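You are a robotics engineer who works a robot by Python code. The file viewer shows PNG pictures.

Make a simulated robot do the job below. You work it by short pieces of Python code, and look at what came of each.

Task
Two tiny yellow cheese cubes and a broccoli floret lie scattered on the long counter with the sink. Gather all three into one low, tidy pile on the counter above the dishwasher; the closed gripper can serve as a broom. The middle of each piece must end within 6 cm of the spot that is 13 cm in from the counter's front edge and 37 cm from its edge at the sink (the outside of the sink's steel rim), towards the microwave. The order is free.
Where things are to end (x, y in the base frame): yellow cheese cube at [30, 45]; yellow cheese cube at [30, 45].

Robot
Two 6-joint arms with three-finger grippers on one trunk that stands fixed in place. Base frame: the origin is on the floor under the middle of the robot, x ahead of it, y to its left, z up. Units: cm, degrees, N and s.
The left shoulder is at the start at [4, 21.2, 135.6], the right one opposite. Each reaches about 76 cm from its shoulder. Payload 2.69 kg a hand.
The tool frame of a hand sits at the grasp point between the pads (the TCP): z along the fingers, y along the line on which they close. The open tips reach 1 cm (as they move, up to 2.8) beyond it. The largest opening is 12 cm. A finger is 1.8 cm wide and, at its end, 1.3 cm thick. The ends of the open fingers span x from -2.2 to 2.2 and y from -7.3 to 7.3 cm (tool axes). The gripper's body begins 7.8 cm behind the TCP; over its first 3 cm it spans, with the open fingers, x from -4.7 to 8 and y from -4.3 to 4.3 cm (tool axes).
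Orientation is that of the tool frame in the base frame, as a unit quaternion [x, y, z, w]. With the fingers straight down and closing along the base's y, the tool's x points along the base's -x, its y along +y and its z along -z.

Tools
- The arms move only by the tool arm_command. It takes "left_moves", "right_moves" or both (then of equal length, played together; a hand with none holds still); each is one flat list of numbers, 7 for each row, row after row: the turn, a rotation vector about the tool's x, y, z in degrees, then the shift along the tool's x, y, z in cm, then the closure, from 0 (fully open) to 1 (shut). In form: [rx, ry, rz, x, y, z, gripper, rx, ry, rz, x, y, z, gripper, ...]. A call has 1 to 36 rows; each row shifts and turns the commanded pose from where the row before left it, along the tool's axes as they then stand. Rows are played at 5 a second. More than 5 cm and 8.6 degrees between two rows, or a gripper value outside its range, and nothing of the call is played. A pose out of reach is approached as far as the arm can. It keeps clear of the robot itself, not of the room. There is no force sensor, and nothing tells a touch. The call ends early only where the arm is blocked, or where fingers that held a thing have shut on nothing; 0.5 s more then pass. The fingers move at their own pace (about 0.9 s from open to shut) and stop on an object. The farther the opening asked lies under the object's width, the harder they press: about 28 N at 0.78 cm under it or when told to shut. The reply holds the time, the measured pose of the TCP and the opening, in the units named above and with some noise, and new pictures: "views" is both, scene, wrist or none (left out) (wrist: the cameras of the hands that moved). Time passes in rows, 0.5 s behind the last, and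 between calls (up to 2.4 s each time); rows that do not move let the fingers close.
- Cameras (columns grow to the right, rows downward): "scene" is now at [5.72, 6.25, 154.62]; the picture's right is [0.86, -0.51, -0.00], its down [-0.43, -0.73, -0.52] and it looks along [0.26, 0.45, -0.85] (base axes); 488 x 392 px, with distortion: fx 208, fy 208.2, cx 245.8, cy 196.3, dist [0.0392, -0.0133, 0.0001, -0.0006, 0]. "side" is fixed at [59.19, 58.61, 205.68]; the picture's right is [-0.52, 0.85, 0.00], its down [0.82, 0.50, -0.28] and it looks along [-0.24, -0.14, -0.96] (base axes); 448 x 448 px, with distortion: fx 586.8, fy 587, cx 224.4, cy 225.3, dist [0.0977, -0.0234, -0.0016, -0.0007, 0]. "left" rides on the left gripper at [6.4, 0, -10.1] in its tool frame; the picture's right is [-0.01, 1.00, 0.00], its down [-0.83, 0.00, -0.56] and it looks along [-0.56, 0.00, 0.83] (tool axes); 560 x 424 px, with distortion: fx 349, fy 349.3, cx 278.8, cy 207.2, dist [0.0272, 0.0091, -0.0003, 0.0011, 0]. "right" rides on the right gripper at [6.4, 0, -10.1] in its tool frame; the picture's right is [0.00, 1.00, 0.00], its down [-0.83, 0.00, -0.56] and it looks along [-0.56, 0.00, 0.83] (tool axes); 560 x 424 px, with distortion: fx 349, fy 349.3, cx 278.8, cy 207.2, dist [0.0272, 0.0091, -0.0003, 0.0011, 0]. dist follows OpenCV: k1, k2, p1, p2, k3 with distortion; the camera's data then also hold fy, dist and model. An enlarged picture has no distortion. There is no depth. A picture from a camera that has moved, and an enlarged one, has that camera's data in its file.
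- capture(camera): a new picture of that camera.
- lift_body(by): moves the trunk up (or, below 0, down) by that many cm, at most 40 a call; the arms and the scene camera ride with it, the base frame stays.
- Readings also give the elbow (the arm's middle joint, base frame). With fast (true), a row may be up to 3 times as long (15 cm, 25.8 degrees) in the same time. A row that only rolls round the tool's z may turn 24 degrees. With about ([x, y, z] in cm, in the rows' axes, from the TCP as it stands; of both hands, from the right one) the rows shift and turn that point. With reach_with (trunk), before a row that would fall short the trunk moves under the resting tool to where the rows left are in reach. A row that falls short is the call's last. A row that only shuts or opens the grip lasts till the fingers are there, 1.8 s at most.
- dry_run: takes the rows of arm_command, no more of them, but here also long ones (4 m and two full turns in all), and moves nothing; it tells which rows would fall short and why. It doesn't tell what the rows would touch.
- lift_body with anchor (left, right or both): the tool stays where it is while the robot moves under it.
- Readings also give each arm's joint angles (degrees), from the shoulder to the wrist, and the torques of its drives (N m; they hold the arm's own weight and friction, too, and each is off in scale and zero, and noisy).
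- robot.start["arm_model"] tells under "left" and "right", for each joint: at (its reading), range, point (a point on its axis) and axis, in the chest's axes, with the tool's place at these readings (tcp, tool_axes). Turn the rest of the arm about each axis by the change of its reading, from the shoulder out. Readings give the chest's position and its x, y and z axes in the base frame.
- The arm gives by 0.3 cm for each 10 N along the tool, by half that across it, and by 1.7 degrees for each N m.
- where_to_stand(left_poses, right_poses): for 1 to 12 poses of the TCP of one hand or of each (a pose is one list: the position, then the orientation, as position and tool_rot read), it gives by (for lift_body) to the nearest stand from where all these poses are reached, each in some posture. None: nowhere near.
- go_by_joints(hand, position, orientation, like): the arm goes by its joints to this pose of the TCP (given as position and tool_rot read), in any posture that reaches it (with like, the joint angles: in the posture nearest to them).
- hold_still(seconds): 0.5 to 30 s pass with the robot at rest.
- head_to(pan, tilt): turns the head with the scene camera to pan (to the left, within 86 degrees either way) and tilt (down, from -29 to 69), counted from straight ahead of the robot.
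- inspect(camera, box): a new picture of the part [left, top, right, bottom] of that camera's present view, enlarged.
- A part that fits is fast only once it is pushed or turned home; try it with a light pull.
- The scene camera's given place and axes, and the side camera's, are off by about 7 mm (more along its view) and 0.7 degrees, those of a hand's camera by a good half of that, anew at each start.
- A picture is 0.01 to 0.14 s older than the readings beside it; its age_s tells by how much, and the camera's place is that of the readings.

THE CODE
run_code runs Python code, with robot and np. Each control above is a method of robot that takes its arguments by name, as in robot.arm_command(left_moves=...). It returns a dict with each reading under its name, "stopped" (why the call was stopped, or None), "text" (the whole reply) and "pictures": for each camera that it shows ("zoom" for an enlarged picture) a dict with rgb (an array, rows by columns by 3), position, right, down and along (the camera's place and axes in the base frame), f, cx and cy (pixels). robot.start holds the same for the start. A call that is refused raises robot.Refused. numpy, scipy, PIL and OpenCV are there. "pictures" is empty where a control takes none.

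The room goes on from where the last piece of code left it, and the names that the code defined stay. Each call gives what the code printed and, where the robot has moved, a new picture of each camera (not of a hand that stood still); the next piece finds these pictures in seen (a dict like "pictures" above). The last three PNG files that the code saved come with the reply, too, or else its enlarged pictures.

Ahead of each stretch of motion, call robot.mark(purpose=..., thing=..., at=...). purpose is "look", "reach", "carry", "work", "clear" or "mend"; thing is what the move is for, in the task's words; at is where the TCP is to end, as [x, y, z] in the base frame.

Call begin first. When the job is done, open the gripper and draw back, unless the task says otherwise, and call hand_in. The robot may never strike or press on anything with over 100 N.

Request:
begin()

```text
The code runs in /workdir/runs/start0.
clock: 0.0
left_position: [29.01, 38.27, 113.42]
left_tool_rot: [-0.001, 1.0, 0.0, 0.0]
left_grip_width: 12.0
left_joint angles: [-15.9, 111.7, 0.0, 124.0, 98.9, -64.7, 35.2]
left_joint torques: [4.95, 8.33, -0.21, -1.35, -0.07, -0.03, 0.06]
left_elbow: [9.63, 48.42, 145.48]
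right_position: [52.03, -38.79, 113.61]
right_tool_rot: [-0.001, 1.0, 0.0, 0.0]
right_grip_width: 12.0
right_joint angles: [68.1, 21.5, 0.0, 45.9, 8.7, -115.2, -16.4]
right_joint torques: [11.08, 0.81, 0.74, 3.77, -0.02, 0.05, 0.0]
right_elbow: [30.13, -31.91, 128.13]
trunk travel left (down, up): [-48.3, 1.5]
chest position: [-0.0, 0.04, 135.59]
chest axes: [[1.0, 0.0, -0.0002], [0.0, 1.0, -0.0001], [0.0002, 0.0001, 1.0]]
head pan, tilt: [59.5, 58.6]
at 0 s; pictures: scene, right, left, side
```

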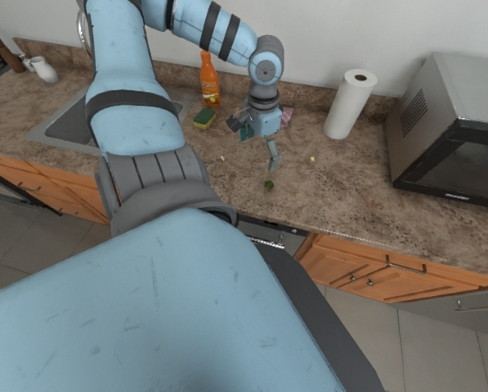

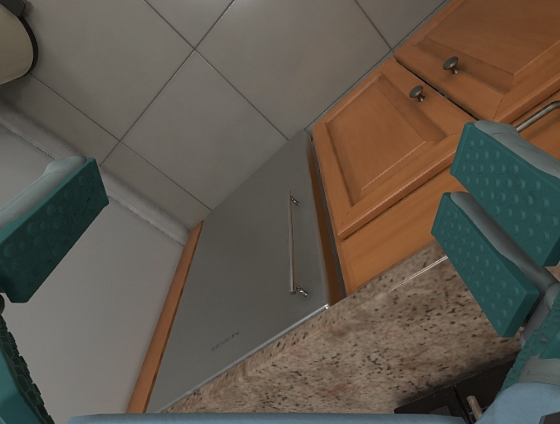

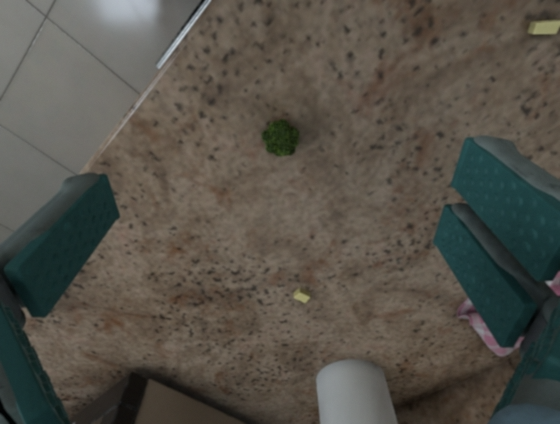

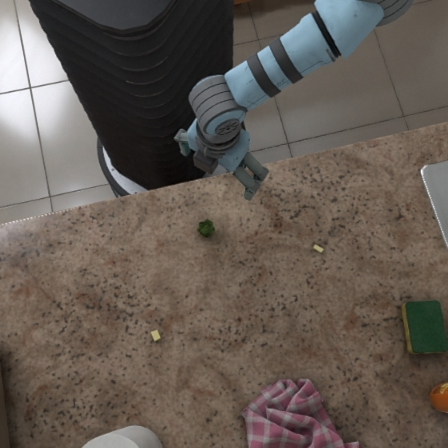

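```python
import cv2, json
from PIL import Image
S=robot.start
print(S.keys())
for k,p in S['pictures'].items():
    print(k,{a:(b if a!='rgb' else b.shape) for a,b in p.items()})
print(S['arm_model'])
for k,p in S['pictures'].items():
    Image.fromarray(p['rgb']).resize((p['rgb'].shape[1]*2,p['rgb'].shape[0]*2),Image.LANCZOS).save(f'{k}0.png') if k!='right' else None
```

```text
dict_keys(['stopped', 'text', 'clock', 'left_position', 'left_tool_rot', 'left_grip_width', 'left_joint angles', 'left_joint torques', 'left_elbow', 'right_position', 'right_tool_rot', 'right_grip_width', 'right_joint angles', 'right_joint torques', 'right_elbow', 'trunk travel left (down, up)', 'chest position', 'chest axes', 'head pan, tilt', 'pictures', 'arm_model'])
scene {'position': array([  5.72,   6.25, 154.62]), 'right': array([ 8.613e-01, -5.080e-01, -1.000e-04]), 'down': array([-0.4336, -0.735 , -0.5213]), 'along': array([ 0.2647,  0.449 , -0.8534]), 'f': 208.0, 'cx': 245.8, 'cy': 196.3, 'fy': 208.2, 'dist': array([ 0.0392, -0.0133,  0.0001, -0.0006,  0.    ]), 'model': 'radial', 'age_s': 0.029, 'rgb': (392, 488, 3)}
right {'position': array([ 45.71, -38.59, 123.65]), 'right': array([-3.8e-03,  1.0e+00,  4.0e-04]), 'down': array([0.8317, 0.0029, 0.5553]), 'along': array([ 0.5552,  0.0025, -0.8317]), 'f': 349.0, 'cx': 278.8, 'cy': 207.2, 'fy': 349.3, 'dist': array([ 0.0272,  0.0091, -0.0003,  0.0011,  0.    ]), 'model': 'radial', 'age_s': 0.033, 'rgb': (424, 560, 3)}
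left {'position': array([ 22.69,  38.05, 123.39]), 'right': array([4.3e-03, 1.0e+00, 3.0e-04]), 'down': array([ 0.8312, -0.0037,  0.5559]), 'along': array([ 0.5559, -0.0021, -0.8312]), 'f': 349.0, 'cx': 278.8, 'cy': 207.2, 'fy': 349.3, 'dist': array([ 0.0272,  0.0091, -0.0003,  0.0011,  0.    ]), 'model': 'radial', 'age_s': 0.035, 'rgb': (424, 560, 3)}
side {'position': array([ 59.19,  58.61, 205.68]), 'right': array([-0.5225,  0.8526,  0.    ]), 'down': array([ 0.8193,  0.5021, -0.2767]), 'along': array([-0.2359, -0.1446, -0.9609]), 'f': 586.8, 'cx': 224.4, 'cy': 225.3, 'fy': 587.0, 'dist': array([ 0.0977, -0.0234, -0.0016, -0.0007,  0.    ]), 'model': 'radial', 'age_s': 0.055, 'rgb': (448, 448, 3)}
{'left': {'at': [-15.9, 111.66, 0.0, 124.04, 98.94, -64.71, 35.16], 'range': [[-66.0, 170.0], [-23.0, 147.0], [0.0, 0.0], [2.0, 144.0], [-164.0, 164.0], [-115.0, 115.0], [-172.0, 172.0]], 'point': [[3.98, 14.73, 0.01], [3.98, 21.19, 0.01], [4.86, 29.37, 3.14], [9.61, 48.44, 9.66], [16.99, 46.6, 6.8], [29.02, 38.15, -0.11], [29.02, 38.14, -5.61]], 'axis': [[0.0, -1.0, -0.0001], [0.9618, 0.0, -0.2738], [0.0, 0.0, 0.0], [-0.2545, 0.3692, -0.8938], [-0.7404, 0.5202, 0.4257], [-0.575, -0.8181, -0.0004], [-0.0016, 0.0006, 1.0]], 'slides': [False, False, False, False, False, False, False], 'tcp': [29.05, 38.13, -22.15], 'tool_axes': [[-1.0, -0.001, -0.0016], [-0.001, 1.0, -0.0006], [0.0016, -0.0006, -1.0]]}, 'right': {'at': [68.14, 21.48, 0.0, 45.89, 8.67, -115.17, -16.35], 'range': [[-66.0, 170.0], [-23.0, 147.0], [0.0, 0.0], [2.0, 144.0], [-164.0, 164.0], [-115.0, 115.0], [-172.0, 172.0]], 'point': [[3.98, -14.75, 0.01], [3.98, -21.22, 0.01], [11.57, -24.44, -3.04], [30.32, -31.95, -7.57], [37.96, -34.63, -6.8], [52.07, -38.77, 0.1], [52.07, -38.77, -5.4]], 'axis': [[0.0, -1.0, -0.0001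], [-0.3722, 0.0001, -0.9281], [0.0, 0.0, 0.0], [-0.3399, -0.9305, 0.1362], [0.8684, -0.2549, 0.4252], [-0.2816, -0.9595, -0.0002], [0.0, 0.0002, -1.0]], 'slides': [False, False, False, False, False, False, False], 'tcp': [52.07, -38.77, -21.94], 'tool_axes': [[-1.0, 0.0001, 0.0], [0.0001, 1.0, 0.0002], [0.0, 0.0002, -1.0]]}}
at 0 s; pictures: scene0.png, left0.png, side0.png
```

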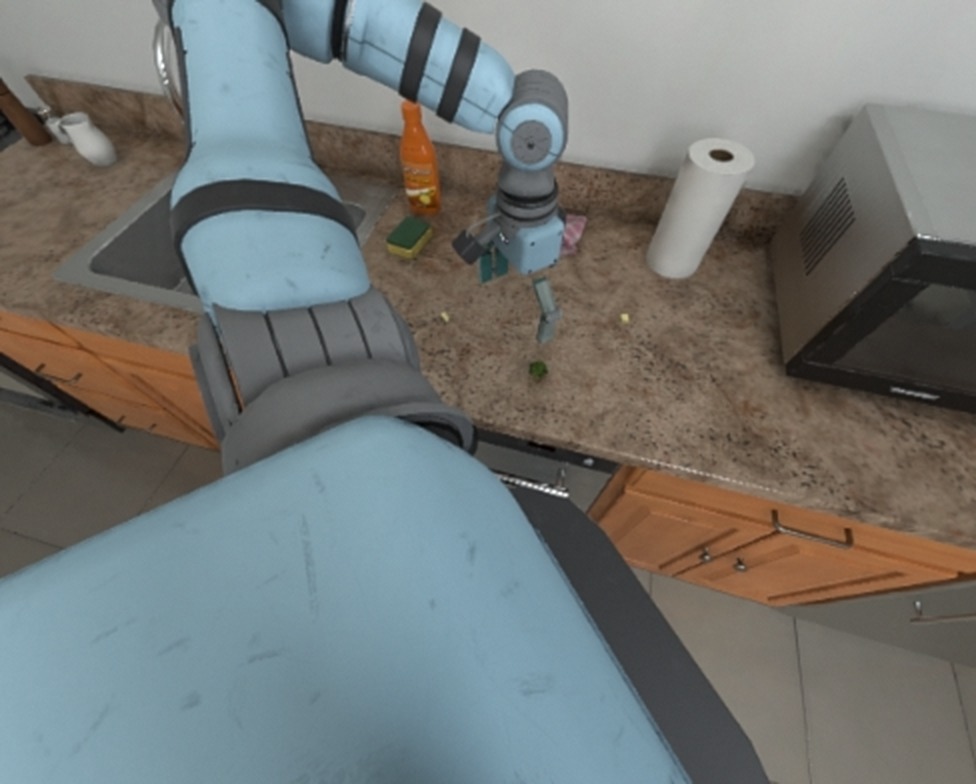

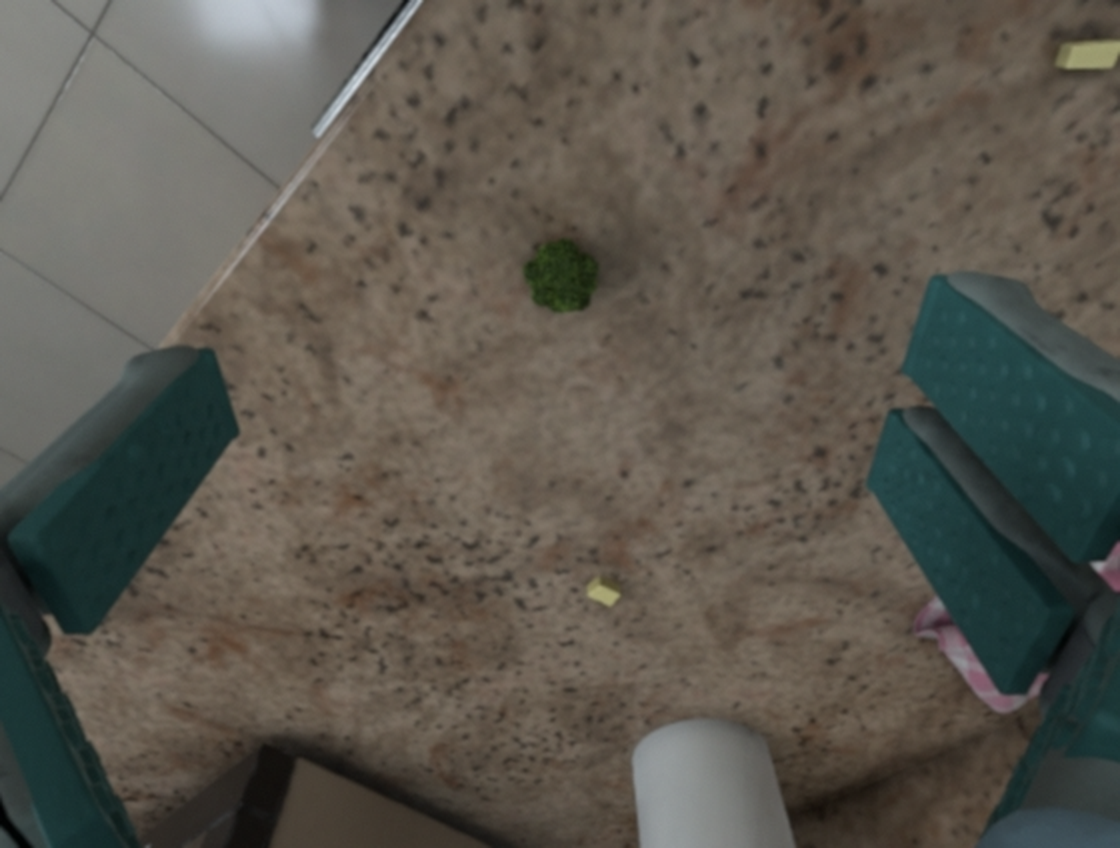

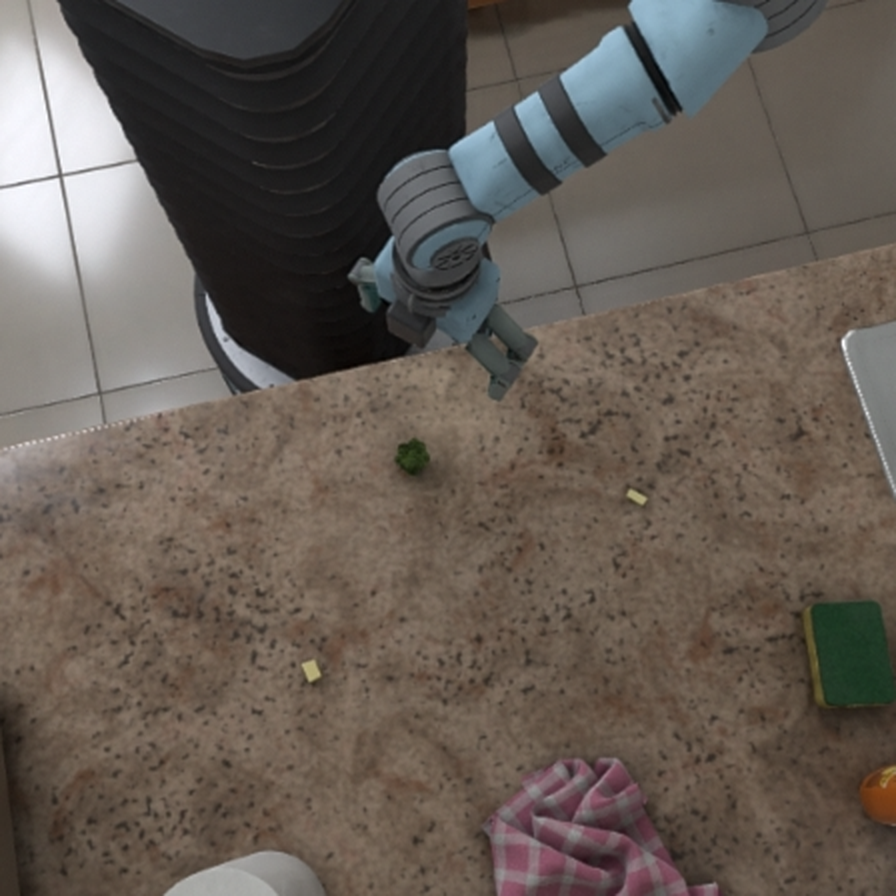

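```python
def ray(p,u,v):
    K=np.array([[p['f'],0,p['cx']],[0,p.get('fy',p['f']),p['cy']],[0,0,1]])
    d=p.get('dist',None)
    n=cv2.undistortPoints(np.array([[[u,v]]],float),K,None if d is None else np.array(d,float))[0,0]
    r=n[0]*np.array(p['right'])+n[1]*np.array(p['down'])+np.array(p['along'])
    return np.array(p['position'],float),r/np.linalg.norm(r)
def onz(p,u,v,z):
    o,r=ray(p,u,v); return o+r*(z-o[2])/r[2]
def tri(rs):
    A=np.zeros((3,3));b=np.zeros(3)
    for o,r in rs:
        M=np.eye(3)-np.outer(r,r);A+=M;b+=M@o
    x=np.linalg.solve(A,b)
    return x,[round(float(np.linalg.norm(np.cross(x-o,r))),2) for o,r in rs]
def proj(p,X):
    X=np.atleast_2d(X)-np.array(p['position']);R=np.array([p['right'],p['down'],p['along']])
    K=np.array([[p['f'],0,p['cx']],[0,p.get('fy',p['f']),p['cy']],[0,0,1]])
    d=p.get('dist',None)
    return cv2.projectPoints((X@R.T).astype(float),np.zeros(3),np.zeros(3),K,None if d is None else np.array(d,float))[0][:,0]
np.set_printoptions(precision=2,suppress=True)
P=S['pictures']
obs={'broc':{'scene':(269,185),'left':(280.5,137.5),'side':(206,228)},
'c1':{'scene':(312,158.7),'left':(301.5,296),'side':(155.5,335)},
'c2':{'scene':(222.3,158),'left':(544.5,27.5),'side':(318.3,248)}}
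for k,o in obs.items():
    rs={c:ray(P[c],*uv) for c,uv in o.items()}
    print(k,tri(list(rs.values())),tri([rs['left'],rs['side']]),tri([rs['scene'],rs['side']]),tri([rs['scene'],rs['left']]))
Z={}
for nm,cam,box in [('a','side',[180,200,240,260]),('b','side',[125,305,185,365]),('c','side',[290,220,350,280]),('d','left',[240,100,320,180]),('e','left',[262,256,342,336]),('f','left',[480,0,560,80]),('g','scene',[240,160,300,220]),('h','scene',[282,130,342,190]),('i','scene',[192,130,252,190])]:
    Z[nm]=robot.inspect(camera=cam,box=box)['pictures']['zoom']
ims=[cv2.resize(Z[k]['rgb'],(400,400)) for k in 'abcdefghi']
Image.fromarray(np.vstack([np.hstack(ims[i:i+3]) for i in (0,3,6)])).save('z.png')
print({a:(b if a!='rgb' else b.shape) for a,b in Z['a'].items()})
```

```text
broc (array([34.39, 38.45, 93.71]), [0.34, 0.63, 0.57]) (array([34.42, 38.63, 94.69]), [0.5, 0.5]) (array([34.16, 38.65, 93.15]), [0.28, 0.28]) (array([34.54, 38.2 , 93.72]), [0.41, 0.41])
c1 (array([56.81, 41.16, 92.07]), [0.37, 0.57, 0.54]) (array([56.8 , 41.28, 92.55]), [0.49, 0.49]) (array([56.82, 41.4 , 91.35]), [0.23, 0.23]) (array([56.1 , 40.63, 92.92]), [0.33, 0.33])
c2 (array([26.19, 59.48, 91.86]), [0.09, 0.71, 0.78]) (array([26.18, 59.49, 91.97]), [0.75, 0.75]) (array([25.87, 59.64, 91.93]), [0.43, 0.43]) (array([26.79, 60.24, 90.49]), [0.29, 0.29])
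{'position': array([ 59.19,  58.61, 205.68]), 'right': array([-0.52,  0.85,  0.  ]), 'down': array([ 0.82,  0.5 , -0.28]), 'along': array([-0.24, -0.14, -0.96]), 'f': 4383.4, 'cx': 331.2, 'cy': 188.9, 'age_s': 0.055, 'rgb': (448, 448, 3)}
at 0 s; pictures: z.png
```

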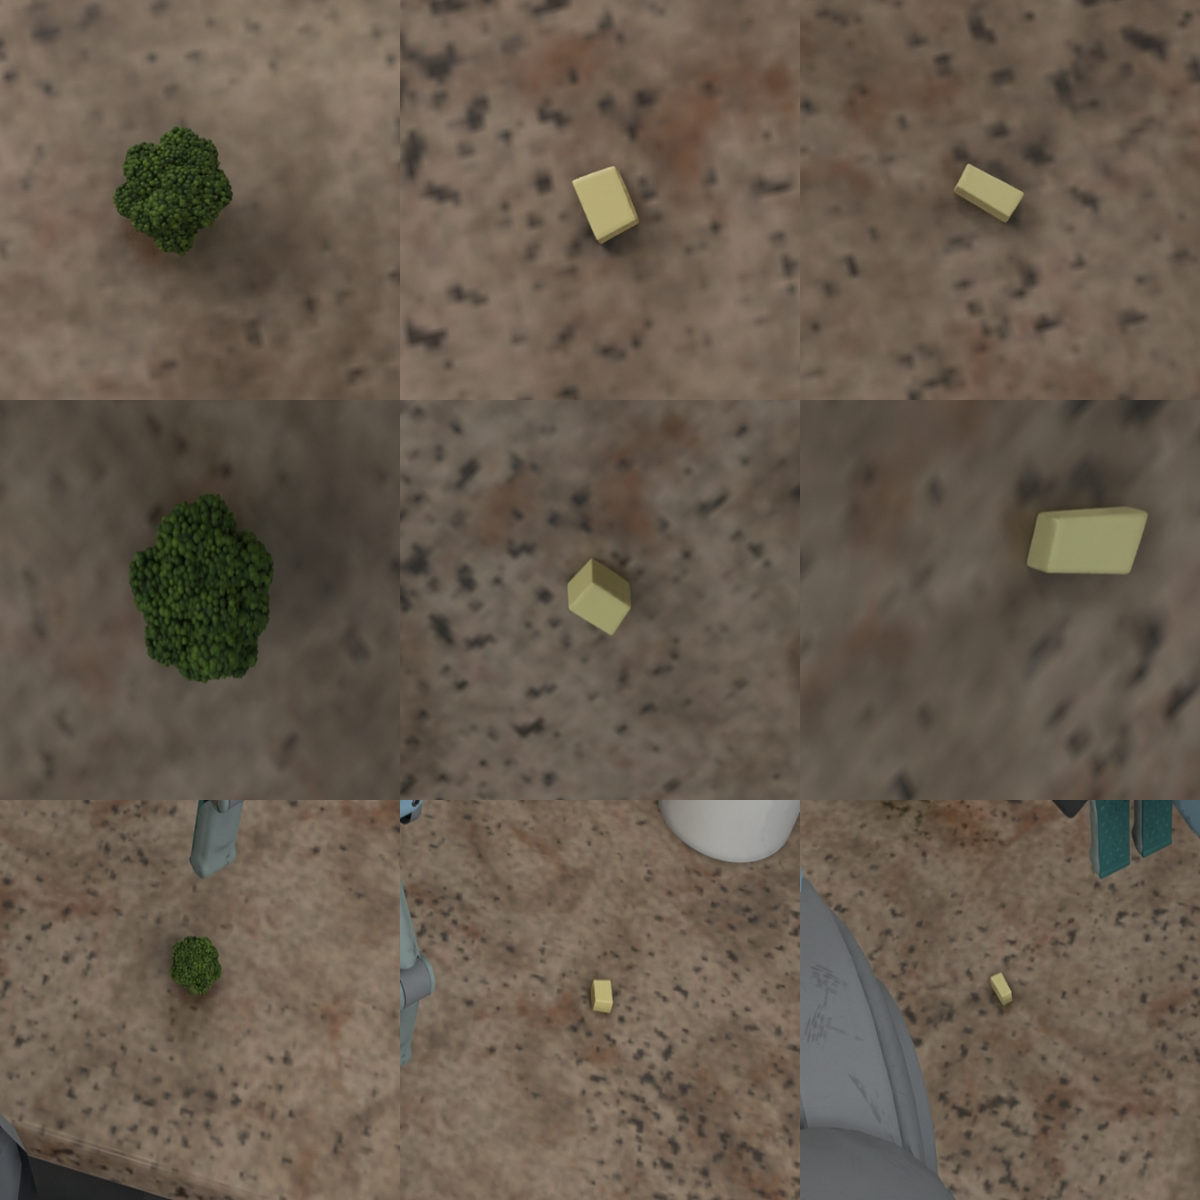

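```python
def tiles(cam,x0,y0,x1,y1,s):
    out=[]
    for y in range(y0,y1,s):
        for x in range(x0,x1,s):
            W,H={'side':(448,448),'scene':(488,392),'left':(560,424),'right':(560,424)}[cam]
            xx=min(x,W-s);yy=min(y,H-s)
            out.append(robot.inspect(camera=cam,box=[xx,yy,xx+s,yy+s])['pictures']['zoom'])
    return out
T0={'side':tiles('side',0,112,448,448,112),'scene':tiles('scene',190,110,400,250,70),'left':tiles('left',0,0,560,424,212)}
print({k:(len(v),v[0]['rgb'].shape,v[0]['f']) for k,v in T0.items()})
GX0,GY0,RES=5,5,0.08
def ortho(ts,z,x0=GX0,y0=GY0,n=1100,res=RES):
    xs=x0+res*np.arange(n);ys=y0+res*np.arange(n)
    X,Y=np.meshgrid(xs,ys[::-1]);W=np.stack([X,Y,np.full_like(X,z)],-1)
    out=np.zeros((n,n,3),np.uint8)
    for p in ts:
        D=W-p['position'];w=D@p['along'];u=D@p['right']/w*p['f']+p['cx'];v=D@p['down']/w*p.get('fy',p['f'])+p['cy']
        h,wd=p['rgb'].shape[:2]
        m=(w>0)&(u>=-0.5)&(u<=wd-.5)&(v>=-.5)&(v<=h-.5)
        im=cv2.remap(p['rgb'],u.astype(np.float32),v.astype(np.float32),cv2.INTER_LINEAR,borderMode=cv2.BORDER_REPLICATE)
        out[m]=im[m]
    return out
O={k:ortho(v,91.3) for k,v in T0.items()}
for k in O: Image.fromarray(O[k]).save(f'o_{k}.png')
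```

```text
{'side': (12, (448, 448, 3), 2363.7), 'scene': (6, (392, 488, 3), 1173.8), 'left': (6, (420, 560, 3), 700.0)}
at 0 s; pictures: o_side.png, o_scene.png, o_left.png
```

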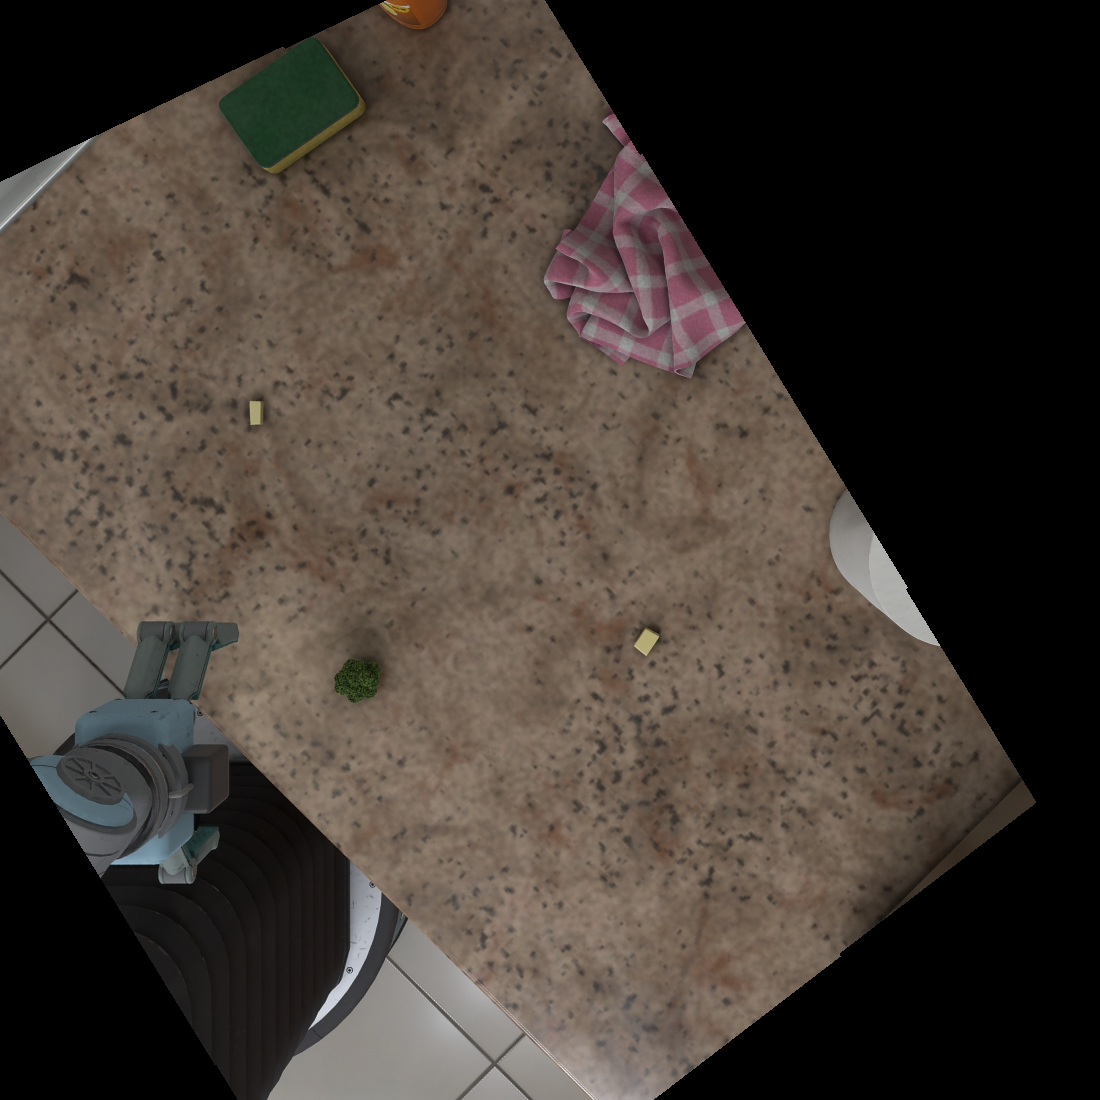

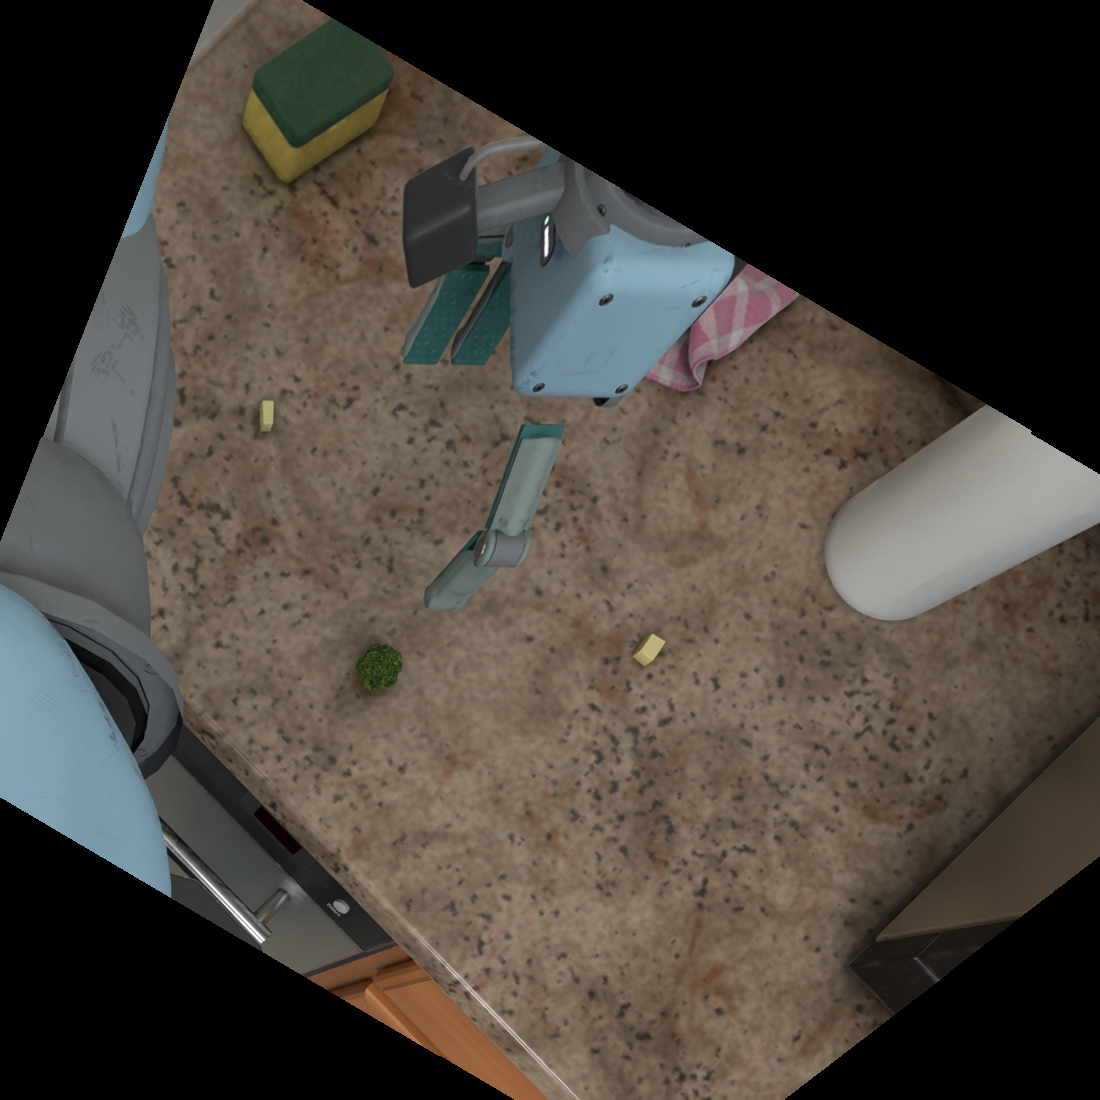

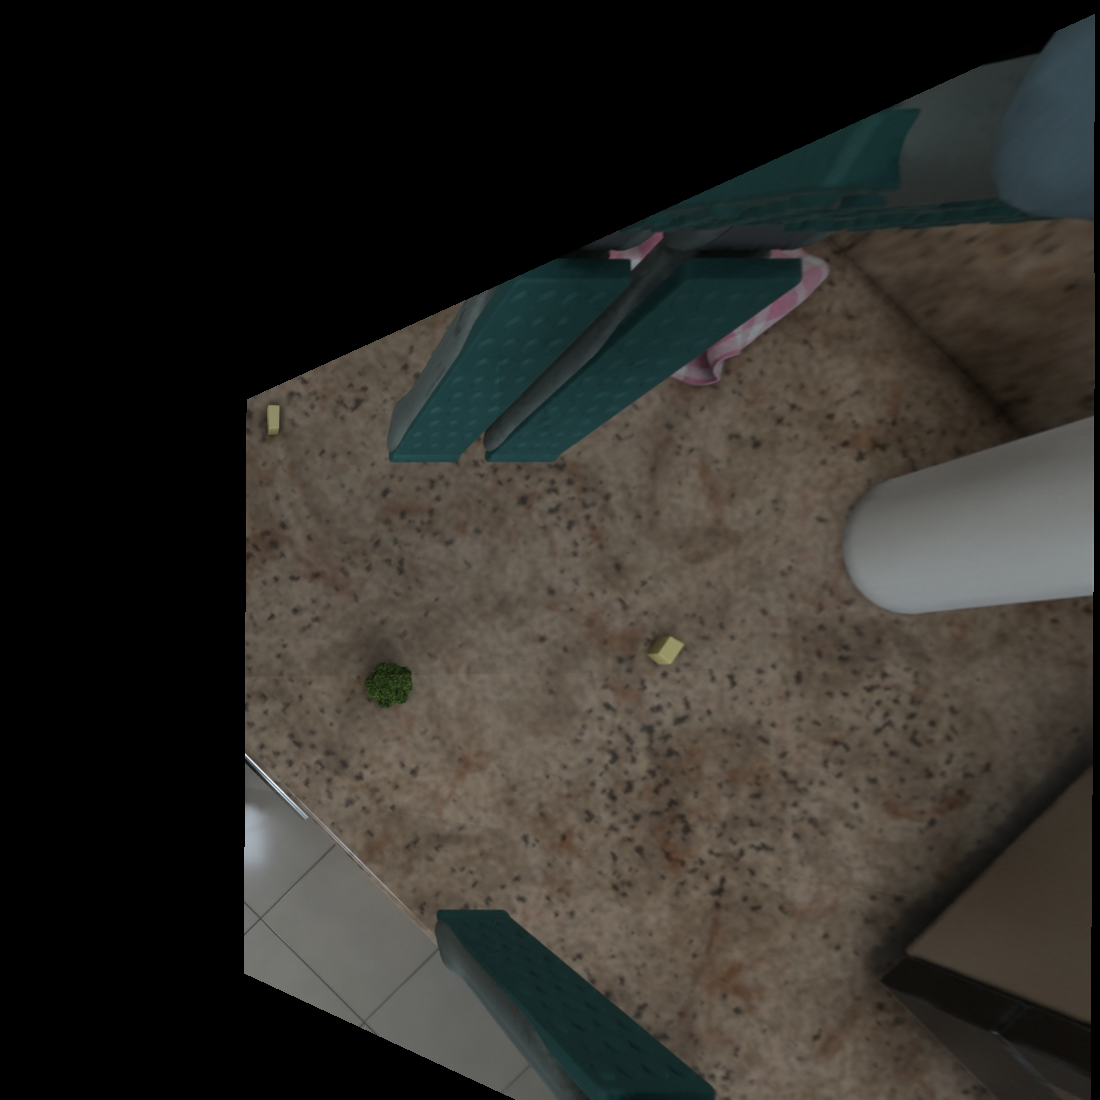

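```python
from scipy.optimize import least_squares
from scipy.spatial.transform import Rotation as Rot
def hp(im):
    g=np.log(cv2.cvtColor(im,cv2.COLOR_RGB2GRAY).astype(np.float32)+10)
    return cv2.GaussianBlur(g,(0,0),1.2)-cv2.GaussianBlur(g,(0,0),10)
def match(A,B,h=24,s=35,step=30,th=0.75):
    a,b=hp(A),hp(B);out=[]
    n=A.shape[0]
    for y in range(h+s,n-h-s,step):
        for x in range(h+s,n-h-s,step):
            if A[y-h-8:y+h+8,x-h-8:x+h+8].max(2).min()==0: continue
            r=cv2.matchTemplate(b[y-h-s:y+h+s+1,x-h-s:x+h+s+1],a[y-h:y+h+1,x-h:x+h+1],cv2.TM_CCOEFF_NORMED)
            _,m,_,(i,j)=cv2.minMaxLoc(r)
            if m<th or i in(0,2*s) or j in (0,2*s): continue
            dx=.5*(r[j,i-1]-r[j,i+1])/(r[j,i-1]-2*m+r[j,i+1]);dy=.5*(r[j-1,i]-r[j+1,i])/(r[j-1,i]-2*m+r[j+1,i])
            out.append((x,y,x+i-s+dx,y+j-s+dy))
    return np.array(out)
def o2w(uv,z=91.3,x0=GX0,y0=GY0,n=1100,res=RES):
    uv=np.atleast_2d(uv);return np.c_[x0+res*uv[:,0],y0+res*(n-1-uv[:,1]),np.full(len(uv),z)]
pairs=[('side','scene'),('side','left'),('scene','left')]
M={p:match(O[p[0]],O[p[1]]) for p in pairs}
print({p:len(m) for p,m in M.items()})
cams=['side','scene','left']
def fix(c,x,W,z):
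    i=cams.index(c);o=T0[c][0]['position']
    r=Rot.from_rotvec(np.radians(x[6*i+3:6*i+6])).apply(W-o);o=o+x[6*i:6*i+3]
    return o+r*((z-o[2])/r[:,2])[:,None]
def res(x):
    out=[]
    for (a,b),m in M.items():
        d=(fix(a,x,o2w(m[:,:2]),x[-1])-fix(b,x,o2w(m[:,2:]),x[-1]))[:,:2].ravel()/0.08
        out.append(np.sign(d)*np.sqrt(np.log1p(d*d)))
    sg=np.array([.5,.5,.8,.45,.45,.45]*2+[.3,.3,.35,.25,.25,.25])
    out.append(x[:18]/sg);return np.concatenate(out)
x0=np.r_[np.zeros(18),91.3]
r=least_squares(res,x0);X0=r.x
print(X0[:18].reshape(3,6),X0[-1],np.sqrt(np.diag(np.linalg.inv(r.jac.T@r.jac)))[-1],np.median(abs(r.fun)))
zc=X0[-1]
oo={'broc':{'side':(357,680),'scene':(379,667),'left':(389,685)},'c1':{'side':(647,642),'scene':(649,649),'left':(666,651)},'c2':{'side':(256,413),'scene':(267,416),'left':(273,420)}}
for k,o in oo.items():
    rs=[]
    for c,uv in o.items():
        i=cams.index(c);oc=T0[c][0]['position']+X0[6*i:6*i+3];w=fix(c,X0,o2w(uv),zc)[0]
        rs.append((oc,(w-oc)/np.linalg.norm(w-oc)))
    print(k,tri(rs))
E=fix('side',X0,o2w([(0,515),(595,1099)]),zc);Sk=fix('side',X0,o2w([(0,232),(94,139)]),zc)
e=(E[1]-E[0])[:2];e/=np.linalg.norm(e);nrm=np.array([-e[1],e[0]])
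spot=e*(Sk[:,:2]@e).mean()+37*e+nrm*((E[:,:2]@nrm).mean()+13)
print(E,Sk,e,spot)
Z={}
for nm,cam,box in [('a','scene',[220,100,300,180]),('b','side',[170,100,280,210])]:
    Z[nm]=robot.inspect(camera=cam,box=box)['pictures']['zoom']
    Image.fromarray(cv2.resize(Z[nm]['rgb'],None,fx=2,fy=2,interpolation=cv2.INTER_CUBIC)).save(nm+'.png')
```

```text
{('side', 'scene'): 420, ('side', 'left'): 314, ('scene', 'left'): 369}
[[-0.19 -0.47 -0.69 -0.18 -0.45 -0.16]
 [ 0.41 -0.42 -0.1   0.12 -0.57  0.55]
 [-0.08  0.32  0.15 -0.15  0.07 -0.11]] 91.57024845810061 0.4466153134597516 0.08051845860162676
broc (array([34.97, 38.35, 93.84]), [0.03, 0.02, 0.03])
c1 (array([57.42, 40.98, 92.08]), [0.04, 0.06, 0.03])
c2 (array([26.7 , 59.13, 92.03]), [0.02, 0.03, 0.02])
[[ 6.34 51.13 91.57]
 [53.21  4.6  91.57]] [[ 6.43 73.49 91.57]
 [13.86 80.83 91.57]] [ 0.71 -0.7 ] [30.66 45.3 ]
at 0 s; pictures: a.png, b.png
```

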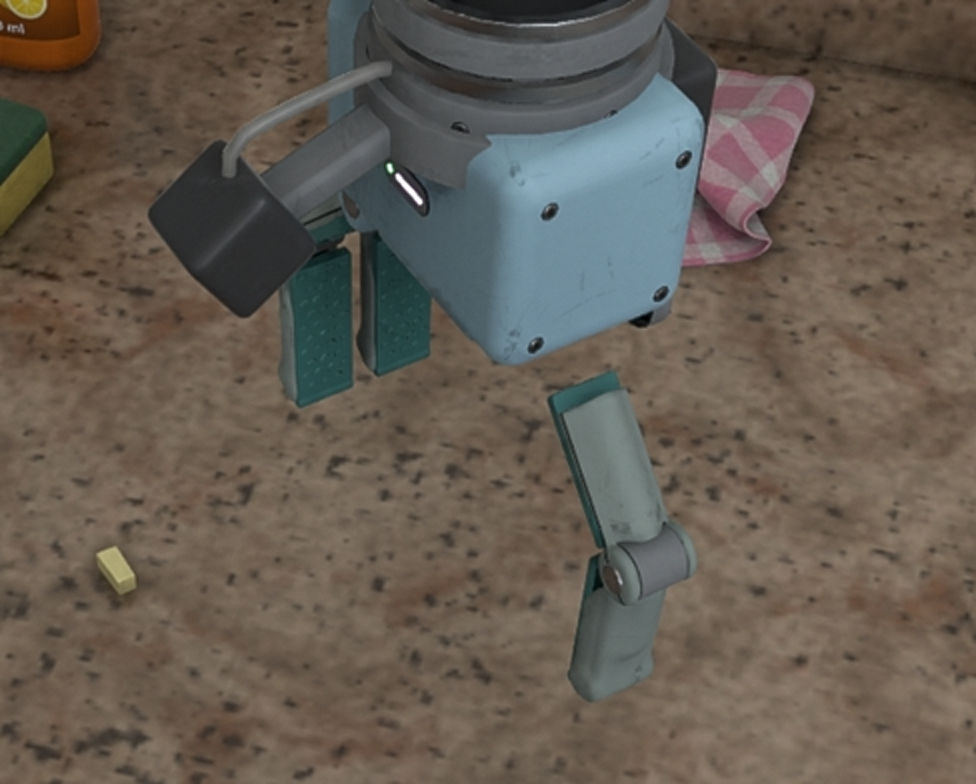

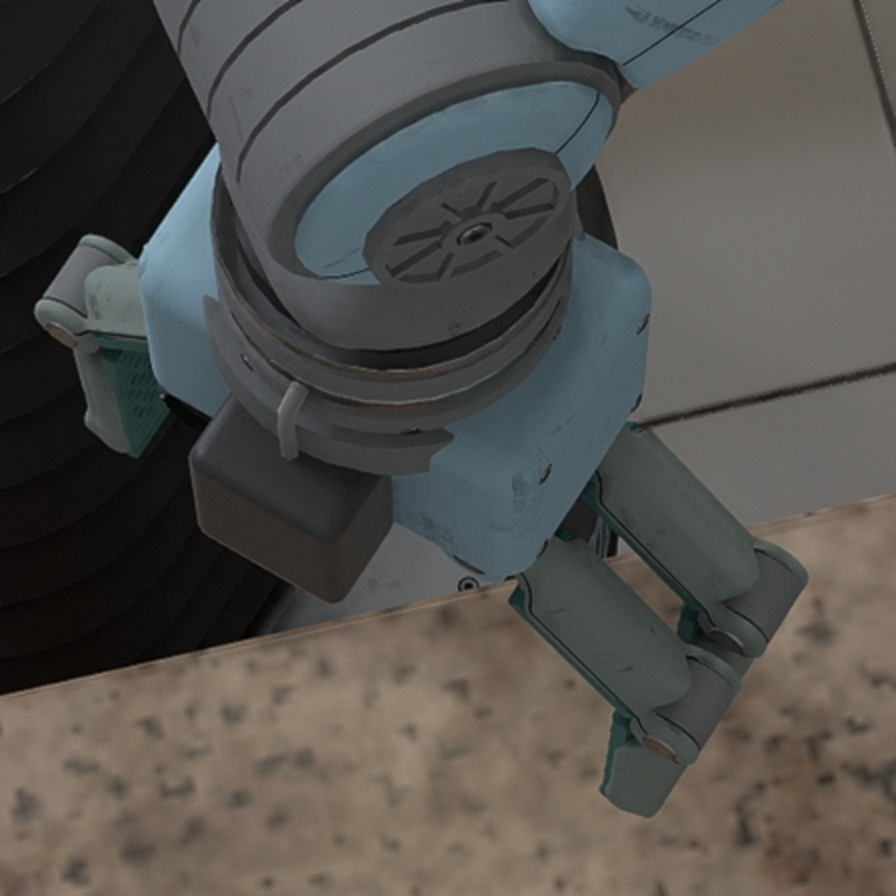

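```python
def cray(c,x,o,r):
    i=cams.index(c);return o+x[6*i:6*i+3],Rot.from_rotvec(np.radians(x[6*i+3:6*i+6])).apply(r)
def oray(c,uv):
    o=T0[c][0]['position'];r=o2w(uv)[0]-o;return o,r/np.linalg.norm(r)
rd=[robot.capture(camera='left') for i in range(6)]
print(rd[0].keys(),[r['pictures']['left']['position'] for r in rd],[t['position'] for t in T0['left']])
R0=Rot.from_quat(S['left_tool_rot']);p0=np.array([29.04,38.2,113.43])
h=lambda u,v:((u+.5)/2-.5,(v+.5)/2-.5)
fo=[([2.2,6,1],'scene',ray(Z['a'],*h(301,406))),([.4,6,1],'scene',ray(Z['a'],*h(353,387))),([-.4,6,1],'scene',ray(Z['a'],*h(379,375))),([-2.2,6,1],'scene',ray(Z['a'],*h(430,356))),
([2.2,6,1],'left',oray('left',(390,462))),([.4,6,1],'left',oray('left',(459,462))),([-.4,6,1],'left',oray('left',(487,462))),([-2.2,6,1],'left',oray('left',(556,462))),
([.9,-6,1],'left',oray('left',(438,910))),([-.9,-6,1],'left',oray('left',(505,910))),
([-.9,-6,1],'side',ray(Z['b'],*h(137,457))),([-2.2,6,1],'side',ray(Z['b'],*h(601,790)))]
def fres(x):
    out=[]
    for pt,c,(o,r) in fo:
        o,r=cray(c,x,o,r);out.append(np.cross(p0+R0.apply(pt)-o,r))
    return np.array(out)
r=least_squares(lambda x:np.r_[res(x),fres(x).ravel()/0.12],X0);X1=r.x
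print(X1[:18].reshape(3,6),X1[-1],np.sqrt(np.diag(np.linalg.inv(r.jac.T@r.jac)))[-1]);print(np.linalg.norm(fres(X1),axis=1))
for k,o in oo.items(): print(k,tri([cray(c,X1,*oray(c,uv)) for c,uv in o.items()]))
zc=X1[-1]
E=fix('side',X1,o2w([(0,515),(595,1099)]),zc);Sk=fix('side',X1,o2w([(0,232),(94,139)]),zc)
e=(E[1]-E[0])[:2];e/=np.linalg.norm(e);nrm=np.array([-e[1],e[0]])
spot=e*(Sk[:,:2]@e).mean()+37*e+nrm*((E[:,:2]@nrm).mean()+13);print('spot',spot)
AM=S['arm_model']['left']
def fk(q,cz):
    Rm=np.eye(3);t=np.zeros(3);pts=[]
    for i in range(7):
        a=np.array(AM['axis'][i]);p=np.array(AM['point'][i]);pts.append(Rm@p+t+[0,0.04,cz])
        if not a.any(): continue
        Ri=Rot.from_rotvec(a/np.linalg.norm(a)*np.radians(q[i]-AM['at'][i])).as_matrix()
        t=t+Rm@(p-Ri@p);Rm=Rm@Ri
    return Rm@AM['tcp']+t+[0,0.04,cz],Rm@np.array(AM['tool_axes']).T,np.array(pts)
idx=[0,1,3,4,5,6];rg=np.array(AM['range'])[idx]
def ik(p,R,cz,q0):
    def f(x):
        q=np.zeros(7);q[idx]=x;pp,RR,_=fk(q,cz)
        return np.r_[pp-p,Rot.from_matrix(RR@R.as_matrix().T).as_rotvec()*30]
    r=least_squares(f,np.clip(np.array(q0)[idx],rg[:,0]+.1,rg[:,1]-.1),bounds=(rg[:,0],rg[:,1]));q=np.zeros(7);q[idx]=r.x
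    return q,np.linalg.norm(r.fun)
for e_ in (2,5,10,15,20,30,40):
    q=np.array(AM['at']);q[3]=e_;pts=fk(q,135.6)[2];print(e_,np.linalg.norm(pts[5]-pts[1]))
```

```text
dict_keys(['stopped', 'text', 'taken', 'pictures']) [array([ 22.69,  38.05, 123.39]), array([ 22.69,  38.05, 123.39]), array([ 22.69,  38.05, 123.39]), array([ 22.69,  38.05, 123.39]), array([ 22.69,  38.05, 123.39]), array([ 22.69,  38.05, 123.39])] [array([ 22.69,  38.05, 123.39]), array([ 22.69,  38.05, 123.39]), array([ 22.69,  38.05, 123.39]), array([ 22.69,  38.05, 123.39]), array([ 22.69,  38.05, 123.39]), array([ 22.69,  38.05, 123.39])]
[[-0.2  -0.42 -0.55 -0.17 -0.45 -0.12]
 [ 0.08 -0.75 -0.28  0.12 -0.57  0.59]
 [-0.33  0.21 -0.24 -0.15  0.07 -0.07]] 90.97023757739372 0.15938911662642885
[0.07 0.04 0.05 0.05 0.03 0.07 0.02 0.05 0.03 0.02 0.06 0.08]
broc (array([34.8 , 38.25, 93.26]), [0.03, 0.02, 0.03])
c1 (array([57.39, 40.92, 91.48]), [0.04, 0.06, 0.03])
c2 (array([26.46, 59.16, 91.43]), [0.02, 0.03, 0.02])
spot [30.22 45.36]
2 53.29215421659962
5 53.39520893484979
10 53.48645896053196
15 53.476936133679054
20 53.366659138806654
30 52.844905688624095
40 51.92529572057377
at 0 s; pictures: none, as the robot has not moved
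```

```python
RD=Rot.from_quat([0,1,0,0])
def ori(yaw,tilt=0,tdir=0):
    # tilt: fingers point outward toward azimuth tdir
    a=np.radians(tdir);ax=np.array([np.sin(a),-np.cos(a),0])
    return Rot.from_rotvec(ax*np.radians(tilt))*Rot.from_euler('z',yaw,degrees=True)*RD
print(ori(0,15,0).apply([0,0,1]))
L=2.8
for cz in (121.6,118):
  q=np.array(AM['at'])
  for nm,tip,R in [('start',[29,38.2,cz-25],ori(0)),('b0',[37.3,34.6,91.4],ori(35)),('b1',[31.5,42,91.4],ori(35)),('c1a',[60.8,40.4,91.4],ori(82,18,19)),('c1b',[55,41.4,91.4],ori(82,6,19)),('c1c',[34,45,91.4],ori(82)),('c2a',[25.6,62.5,91.4],ori(195)),('c2b',[29.5,49,91.4],ori(195)),('c2a',[25.6,62.5,91.4],ori(15)),('c2b',[29.5,49,91.4],ori(15)),('c2a',[25.6,62.5,91.4],ori(-165)),('c2b',[29.5,49,91.4],ori(-165))]:
    p=np.array(tip)-R.apply([0,0,L]);q,er=ik(p,R,cz,q);print(cz,nm,q.round(0),round(er,2),fk(q,cz)[2][3])
```

```text
[ 0.26  0.   -0.97]
121.6 start [-16. 111.   0. 124.  99. -65.  35.] 0.0 [  9.59  48.51 131.18]
121.6 b0 [-47. 147.   0. 107. 131. -29.  54.] 0.16 [ 23.97  37.2  136.19]
121.6 b1 [-33. 117.   0. 111. 102. -50.  60.] 0.0 [ 13.44  47.44 131.15]
121.6 c1a [-61. 147.   0.  73. 164. -20.  63.] 8.46 [ 26.87  37.2  131.01]
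121.6 c1b [-62. 147.   0.  68. 164. -37.  63.] 6.35 [ 26.98  37.2  130.75]
121.6 c1c [-39. 122.   0. 100. 114. -47.  94.] 0.0 [ 15.75  46.21 131.84]
121.6 c2a [-14.  90.   0.  65.  96. -79. 169.] 0.94 [  6.67  50.55 120.95]
121.6 c2b [-46. 117.   0.  77. 134. -55. 172.] 6.22 [ 15.4   47.45 128.64]
121.6 c2a [-14.  90.   0.  65.  96. -79. -11.] 0.95 [  6.67  50.55 120.95]
121.6 c2b [-12.  90.   0. 100.  88. -79.  26.] 0.56 [  6.69  50.55 121.04]
121.6 c2a [-14.  90.   0.  65.  96. -79. 169.] 0.94 [  6.67  50.55 120.95]
121.6 c2b [-46. 117.   0.  77. 134. -55. 172.] 6.22 [ 15.4   47.45 128.64]
118 start [-16. 111.   0. 124.  99. -65.  35.] 0.0 [  9.59  48.51 127.58]
118 b0 [-41. 147.   0. 108. 134. -35.  52.] 0.0 [ 22.17  37.25 134.74]
118 b1 [-24. 114.   0. 112. 103. -59.  59.] 0.0 [ 11.38  47.93 127.99]
118 c1a [-58. 147.   0.  72. 164. -25.  62.] 8.03 [ 26.24  37.2  128.82]
118 c1b [-58. 147.   0.  66. 164. -42.  63.] 6.0 [ 26.38  37.2  128.52]
118 c1c [-31. 120.   0. 101. 114. -54.  94.] 0.0 [ 13.84  46.61 129.24]
118 c2a [ -5.  90.   0.  64.  92. -87. 169.] 1.34 [  6.74  50.55 117.79]
118 c2b [-40. 117.   0.  75. 132. -64. 172.] 6.85 [ 14.46  47.46 126.34]
118 c2a [ -5.  90.   0.  64.  92. -87. -11.] 1.34 [  6.74  50.55 117.79]
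118 c2b [ -4.  90.   0. 100.  89. -87.  26.] 0.95 [  6.75  50.55 117.82]
118 c2a [ -5.  90.   0.  64.  92. -87. 169.] 1.34 [  6.74  50.55 117.78]
118 c2b [-40. 117.   0.  75. 132. -64. 172.] 6.85 [ 14.46  47.46 126.34]
at 0 s; pictures: none, as the robot has not moved
```

```python
seeds={'up':[-30,120,0,100,100,-55,50],'dn':[30,45,0,70,40,-100,50]}
poses=[('b0',[37.3,34.6,91.4],ori(35)),('b0t',[37.3,34.6,91.4],ori(35,10,-55)),('b1',[32,41.5,91.4],ori(35)),('c1a20',[60.8,40.4,91.4],ori(85,20,-5)),('c1a25',[60.8,40.4,91.4],ori(85,25,-5)),('c1a32',[60.8,40.4,91.4],ori(85,32,-5)),('c1b',[50,42,91.4],ori(82,0,0)),('c1c',[34,45,91.4],ori(82)),('c2a',[25.6,62.5,91.4],ori(15)),('c2b',[29.5,49,91.4],ori(15))]
for cz in (135.6,130,126,122):
  for nm,tip,R in poses:
    p=np.array(tip)-R.apply([0,0,L]);s=''
    for k,q0 in seeds.items():
        q,er=ik(p,R,cz,q0);s+=f' | {k} {q[idx].round(0)} e={er:.1f} el={fk(q,cz)[2][3].round(0)}' if er<0.05 else f' | {k} -- {er:.1f}'
    print(cz,nm,s)
```

```text
135.6 b0  | up -- 4.5 | dn [  16.   26.   93.   26. -109.   36.] e=0.0 el=[ 14.  34. 111.]
135.6 b0t  | up -- 3.9 | dn [ 10.  34.  95.  43. -98.  39.] e=0.0 el=[ 11.  38. 112.]
135.6 b1  | up -- 2.3 | dn [  3.  44.  97.  44. -98.  40.] e=0.0 el=[  8.  42. 115.]
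135.6 c1a20  | up -- 13.7 | dn -- 2.5
135.6 c1a25  | up -- 13.1 | dn -- 1.3
135.6 c1a32  | up -- 12.8 | dn [ 54.  23.  16.  34. -46.  52.] e=0.0 el=[ 28.  32. 122.]
135.6 c1b  | up -- 10.4 | dn -- 0.5
135.6 c1c  | up -- 3.0 | dn [ 10.  45.  86.  44. -97.  79.] e=0.0 el=[ 10.  42. 115.]
135.6 c2a  | up [  6.  63.  51.  65. -78. -20.] e=0.0 el=[  8.  47. 122.] | dn [  6.  63.  51.  65. -78. -20.] e=0.0 el=[  8.  47. 122.]
135.6 c2b  | up -- 1.3 | dn [ -3.  57.  88.  57. -86.  13.] e=0.0 el=[  6.  46. 120.]
130 b0  | up -- 1.4 | dn -- 1.3
130 b0t  | up [-63. 141. 102. 145. -12.  34.] e=0.0 el=[ 26.  40. 138.] | dn [  13.   39.  102.   49. -106.   46.] e=0.0 el=[ 12.  40. 108.]
130 b1  | up [-58. 129. 104. 105. -25.  62.] e=0.0 el=[ 21.  44. 137.] | dn [   5.   51.  104.   53. -104.   47.] e=0.0 el=[  8.  44. 112.]
130 c1a20  | up -- 10.4 | dn -- 0.8
130 c1a25  | up -- 9.2 | dn [ 58.  23.  27.  24. -65.  62.] e=0.0 el=[ 28.  33. 118.]
130 c1a32  | up -- 8.3 | dn [ 46.  25.  45.  30. -64.  65.] e=0.0 el=[ 25.  34. 114.]
130 c1b  | up -- 6.6 | dn [ 56.  24.  36.  14. -94.  62.] e=0.0 el=[ 28.  33. 117.]
130 c1c  | up [-60. 129.  93. 124. -27.  88.] e=0.0 el=[ 21.  44. 137.] | dn [  11.   51.   93.   51. -103.   85.] e=0.0 el=[ 10.  44. 112.]
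130 c2a  | up [ -4.  73.  62.  77. -79. -13.] e=0.0 el=[  6.  49. 121.] | dn [ -4.  73.  62.  77. -79. -13.] e=0.0 el=[  6.  49. 121.]
130 c2b  | up [-51. 112.  95. 105. -38.  23.] e=0.0 el=[ 14.  48. 135.] | dn [ -6.  68.  95.  68. -86.  20.] e=0.0 el=[  6.  48. 119.]
126 b0  | up -- 0.7 | dn -- 3.2
126 b0t  | up [-54. 138. 106. 133. -18.  45.] e=0.0 el=[ 23.  41. 137.] | dn [  17.   42.  106.   54. -111.   50.] e=0.0 el=[ 13.  41. 106.]
126 b1  | up [-47. 124. 108. 104. -36.  61.] e=0.0 el=[ 18.  46. 135.] | dn [   8.   56.  108.   60. -108.   51.] e=0.0 el=[  9.  46. 110.]
126 c1a20  | up -- 9.0 | dn [ 71.  22.  12.  17. -67.  61.] e=0.0 el=[ 31.  32. 120.]
126 c1a25  | up -- 7.3 | dn [ 56.  24.  40.  23. -75.  66.] e=0.0 el=[ 28.  33. 113.]
126 c1a32  | up -- 5.5 | dn [ 46.  26.  53.  30. -72.  69.] e=0.0 el=[ 25.  34. 110.]
126 c1b  | up -- 4.7 | dn [  56.   25.   44.   14. -103.   64.] e=0.0 el=[ 28.  34. 114.]
126 c1c  | up [-50. 125.  97. 117. -36.  92.] e=0.0 el=[ 19.  45. 135.] | dn [  14.   55.   97.   57. -108.   88.] e=0.0 el=[ 11.  45. 110.]
126 c2a  | up [-30.  93.  67. 106. -64. -11.] e=0.0 el=[  7.  50. 126.] | dn [-18.  86.  67.  94. -72. -10.] e=0.0 el=[  6.  50. 123.]
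126 c2b  | up [-32. 101.  99.  95. -56.  26.] e=0.0 el=[  9.  50. 129.] | dn [-10.  79.  99.  78. -82.  24.] e=0.0 el=[  6.  50. 120.]
122 b0  | up -- 0.2 | dn -- 4.5
122 b0t  | up [-45. 136. 109. 129. -26.  49.] e=0.0 el=[ 21.  42. 135.] | dn -- 0.4
122 b1  | up [-36. 120. 111. 104. -46.  60.] e=0.0 el=[ 15.  47. 132.] | dn [  13.   60.  111.   66. -112.   54.] e=0.0 el=[ 10.  47. 108.]
122 c1a20  | up -- 7.9 | dn [ 67.  23.  31.  17. -81.  65.] e=0.0 el=[ 30.  33. 114.]
122 c1a25  | up -- 7.0 | dn [ 58.  25.  46.  23. -82.  68.] e=0.0 el=[ 28.  34. 110.]
122 c1a32  | up -- 3.9 | dn [ 49.  27.  59.  29. -79.  71.] e=0.0 el=[ 25.  35. 107.]
122 c1b  | up -- 3.9 | dn [  59.   26.   49.   14. -110.   64.] e=0.0 el=[ 28.  34. 111.]
122 c1c  | up [-40. 122. 100. 114. -46.  94.] e=0.0 el=[ 16.  46. 132.] | dn [  18.   58.  100.   61. -113.   91.] e=0.0 el=[ 11.  46. 108.]
122 c2a  | up -- 0.9 | dn -- 0.9
122 c2b  | up -- 0.5 | dn -- 0.5
at 0 s; pictures: none, as the robot has not moved
```

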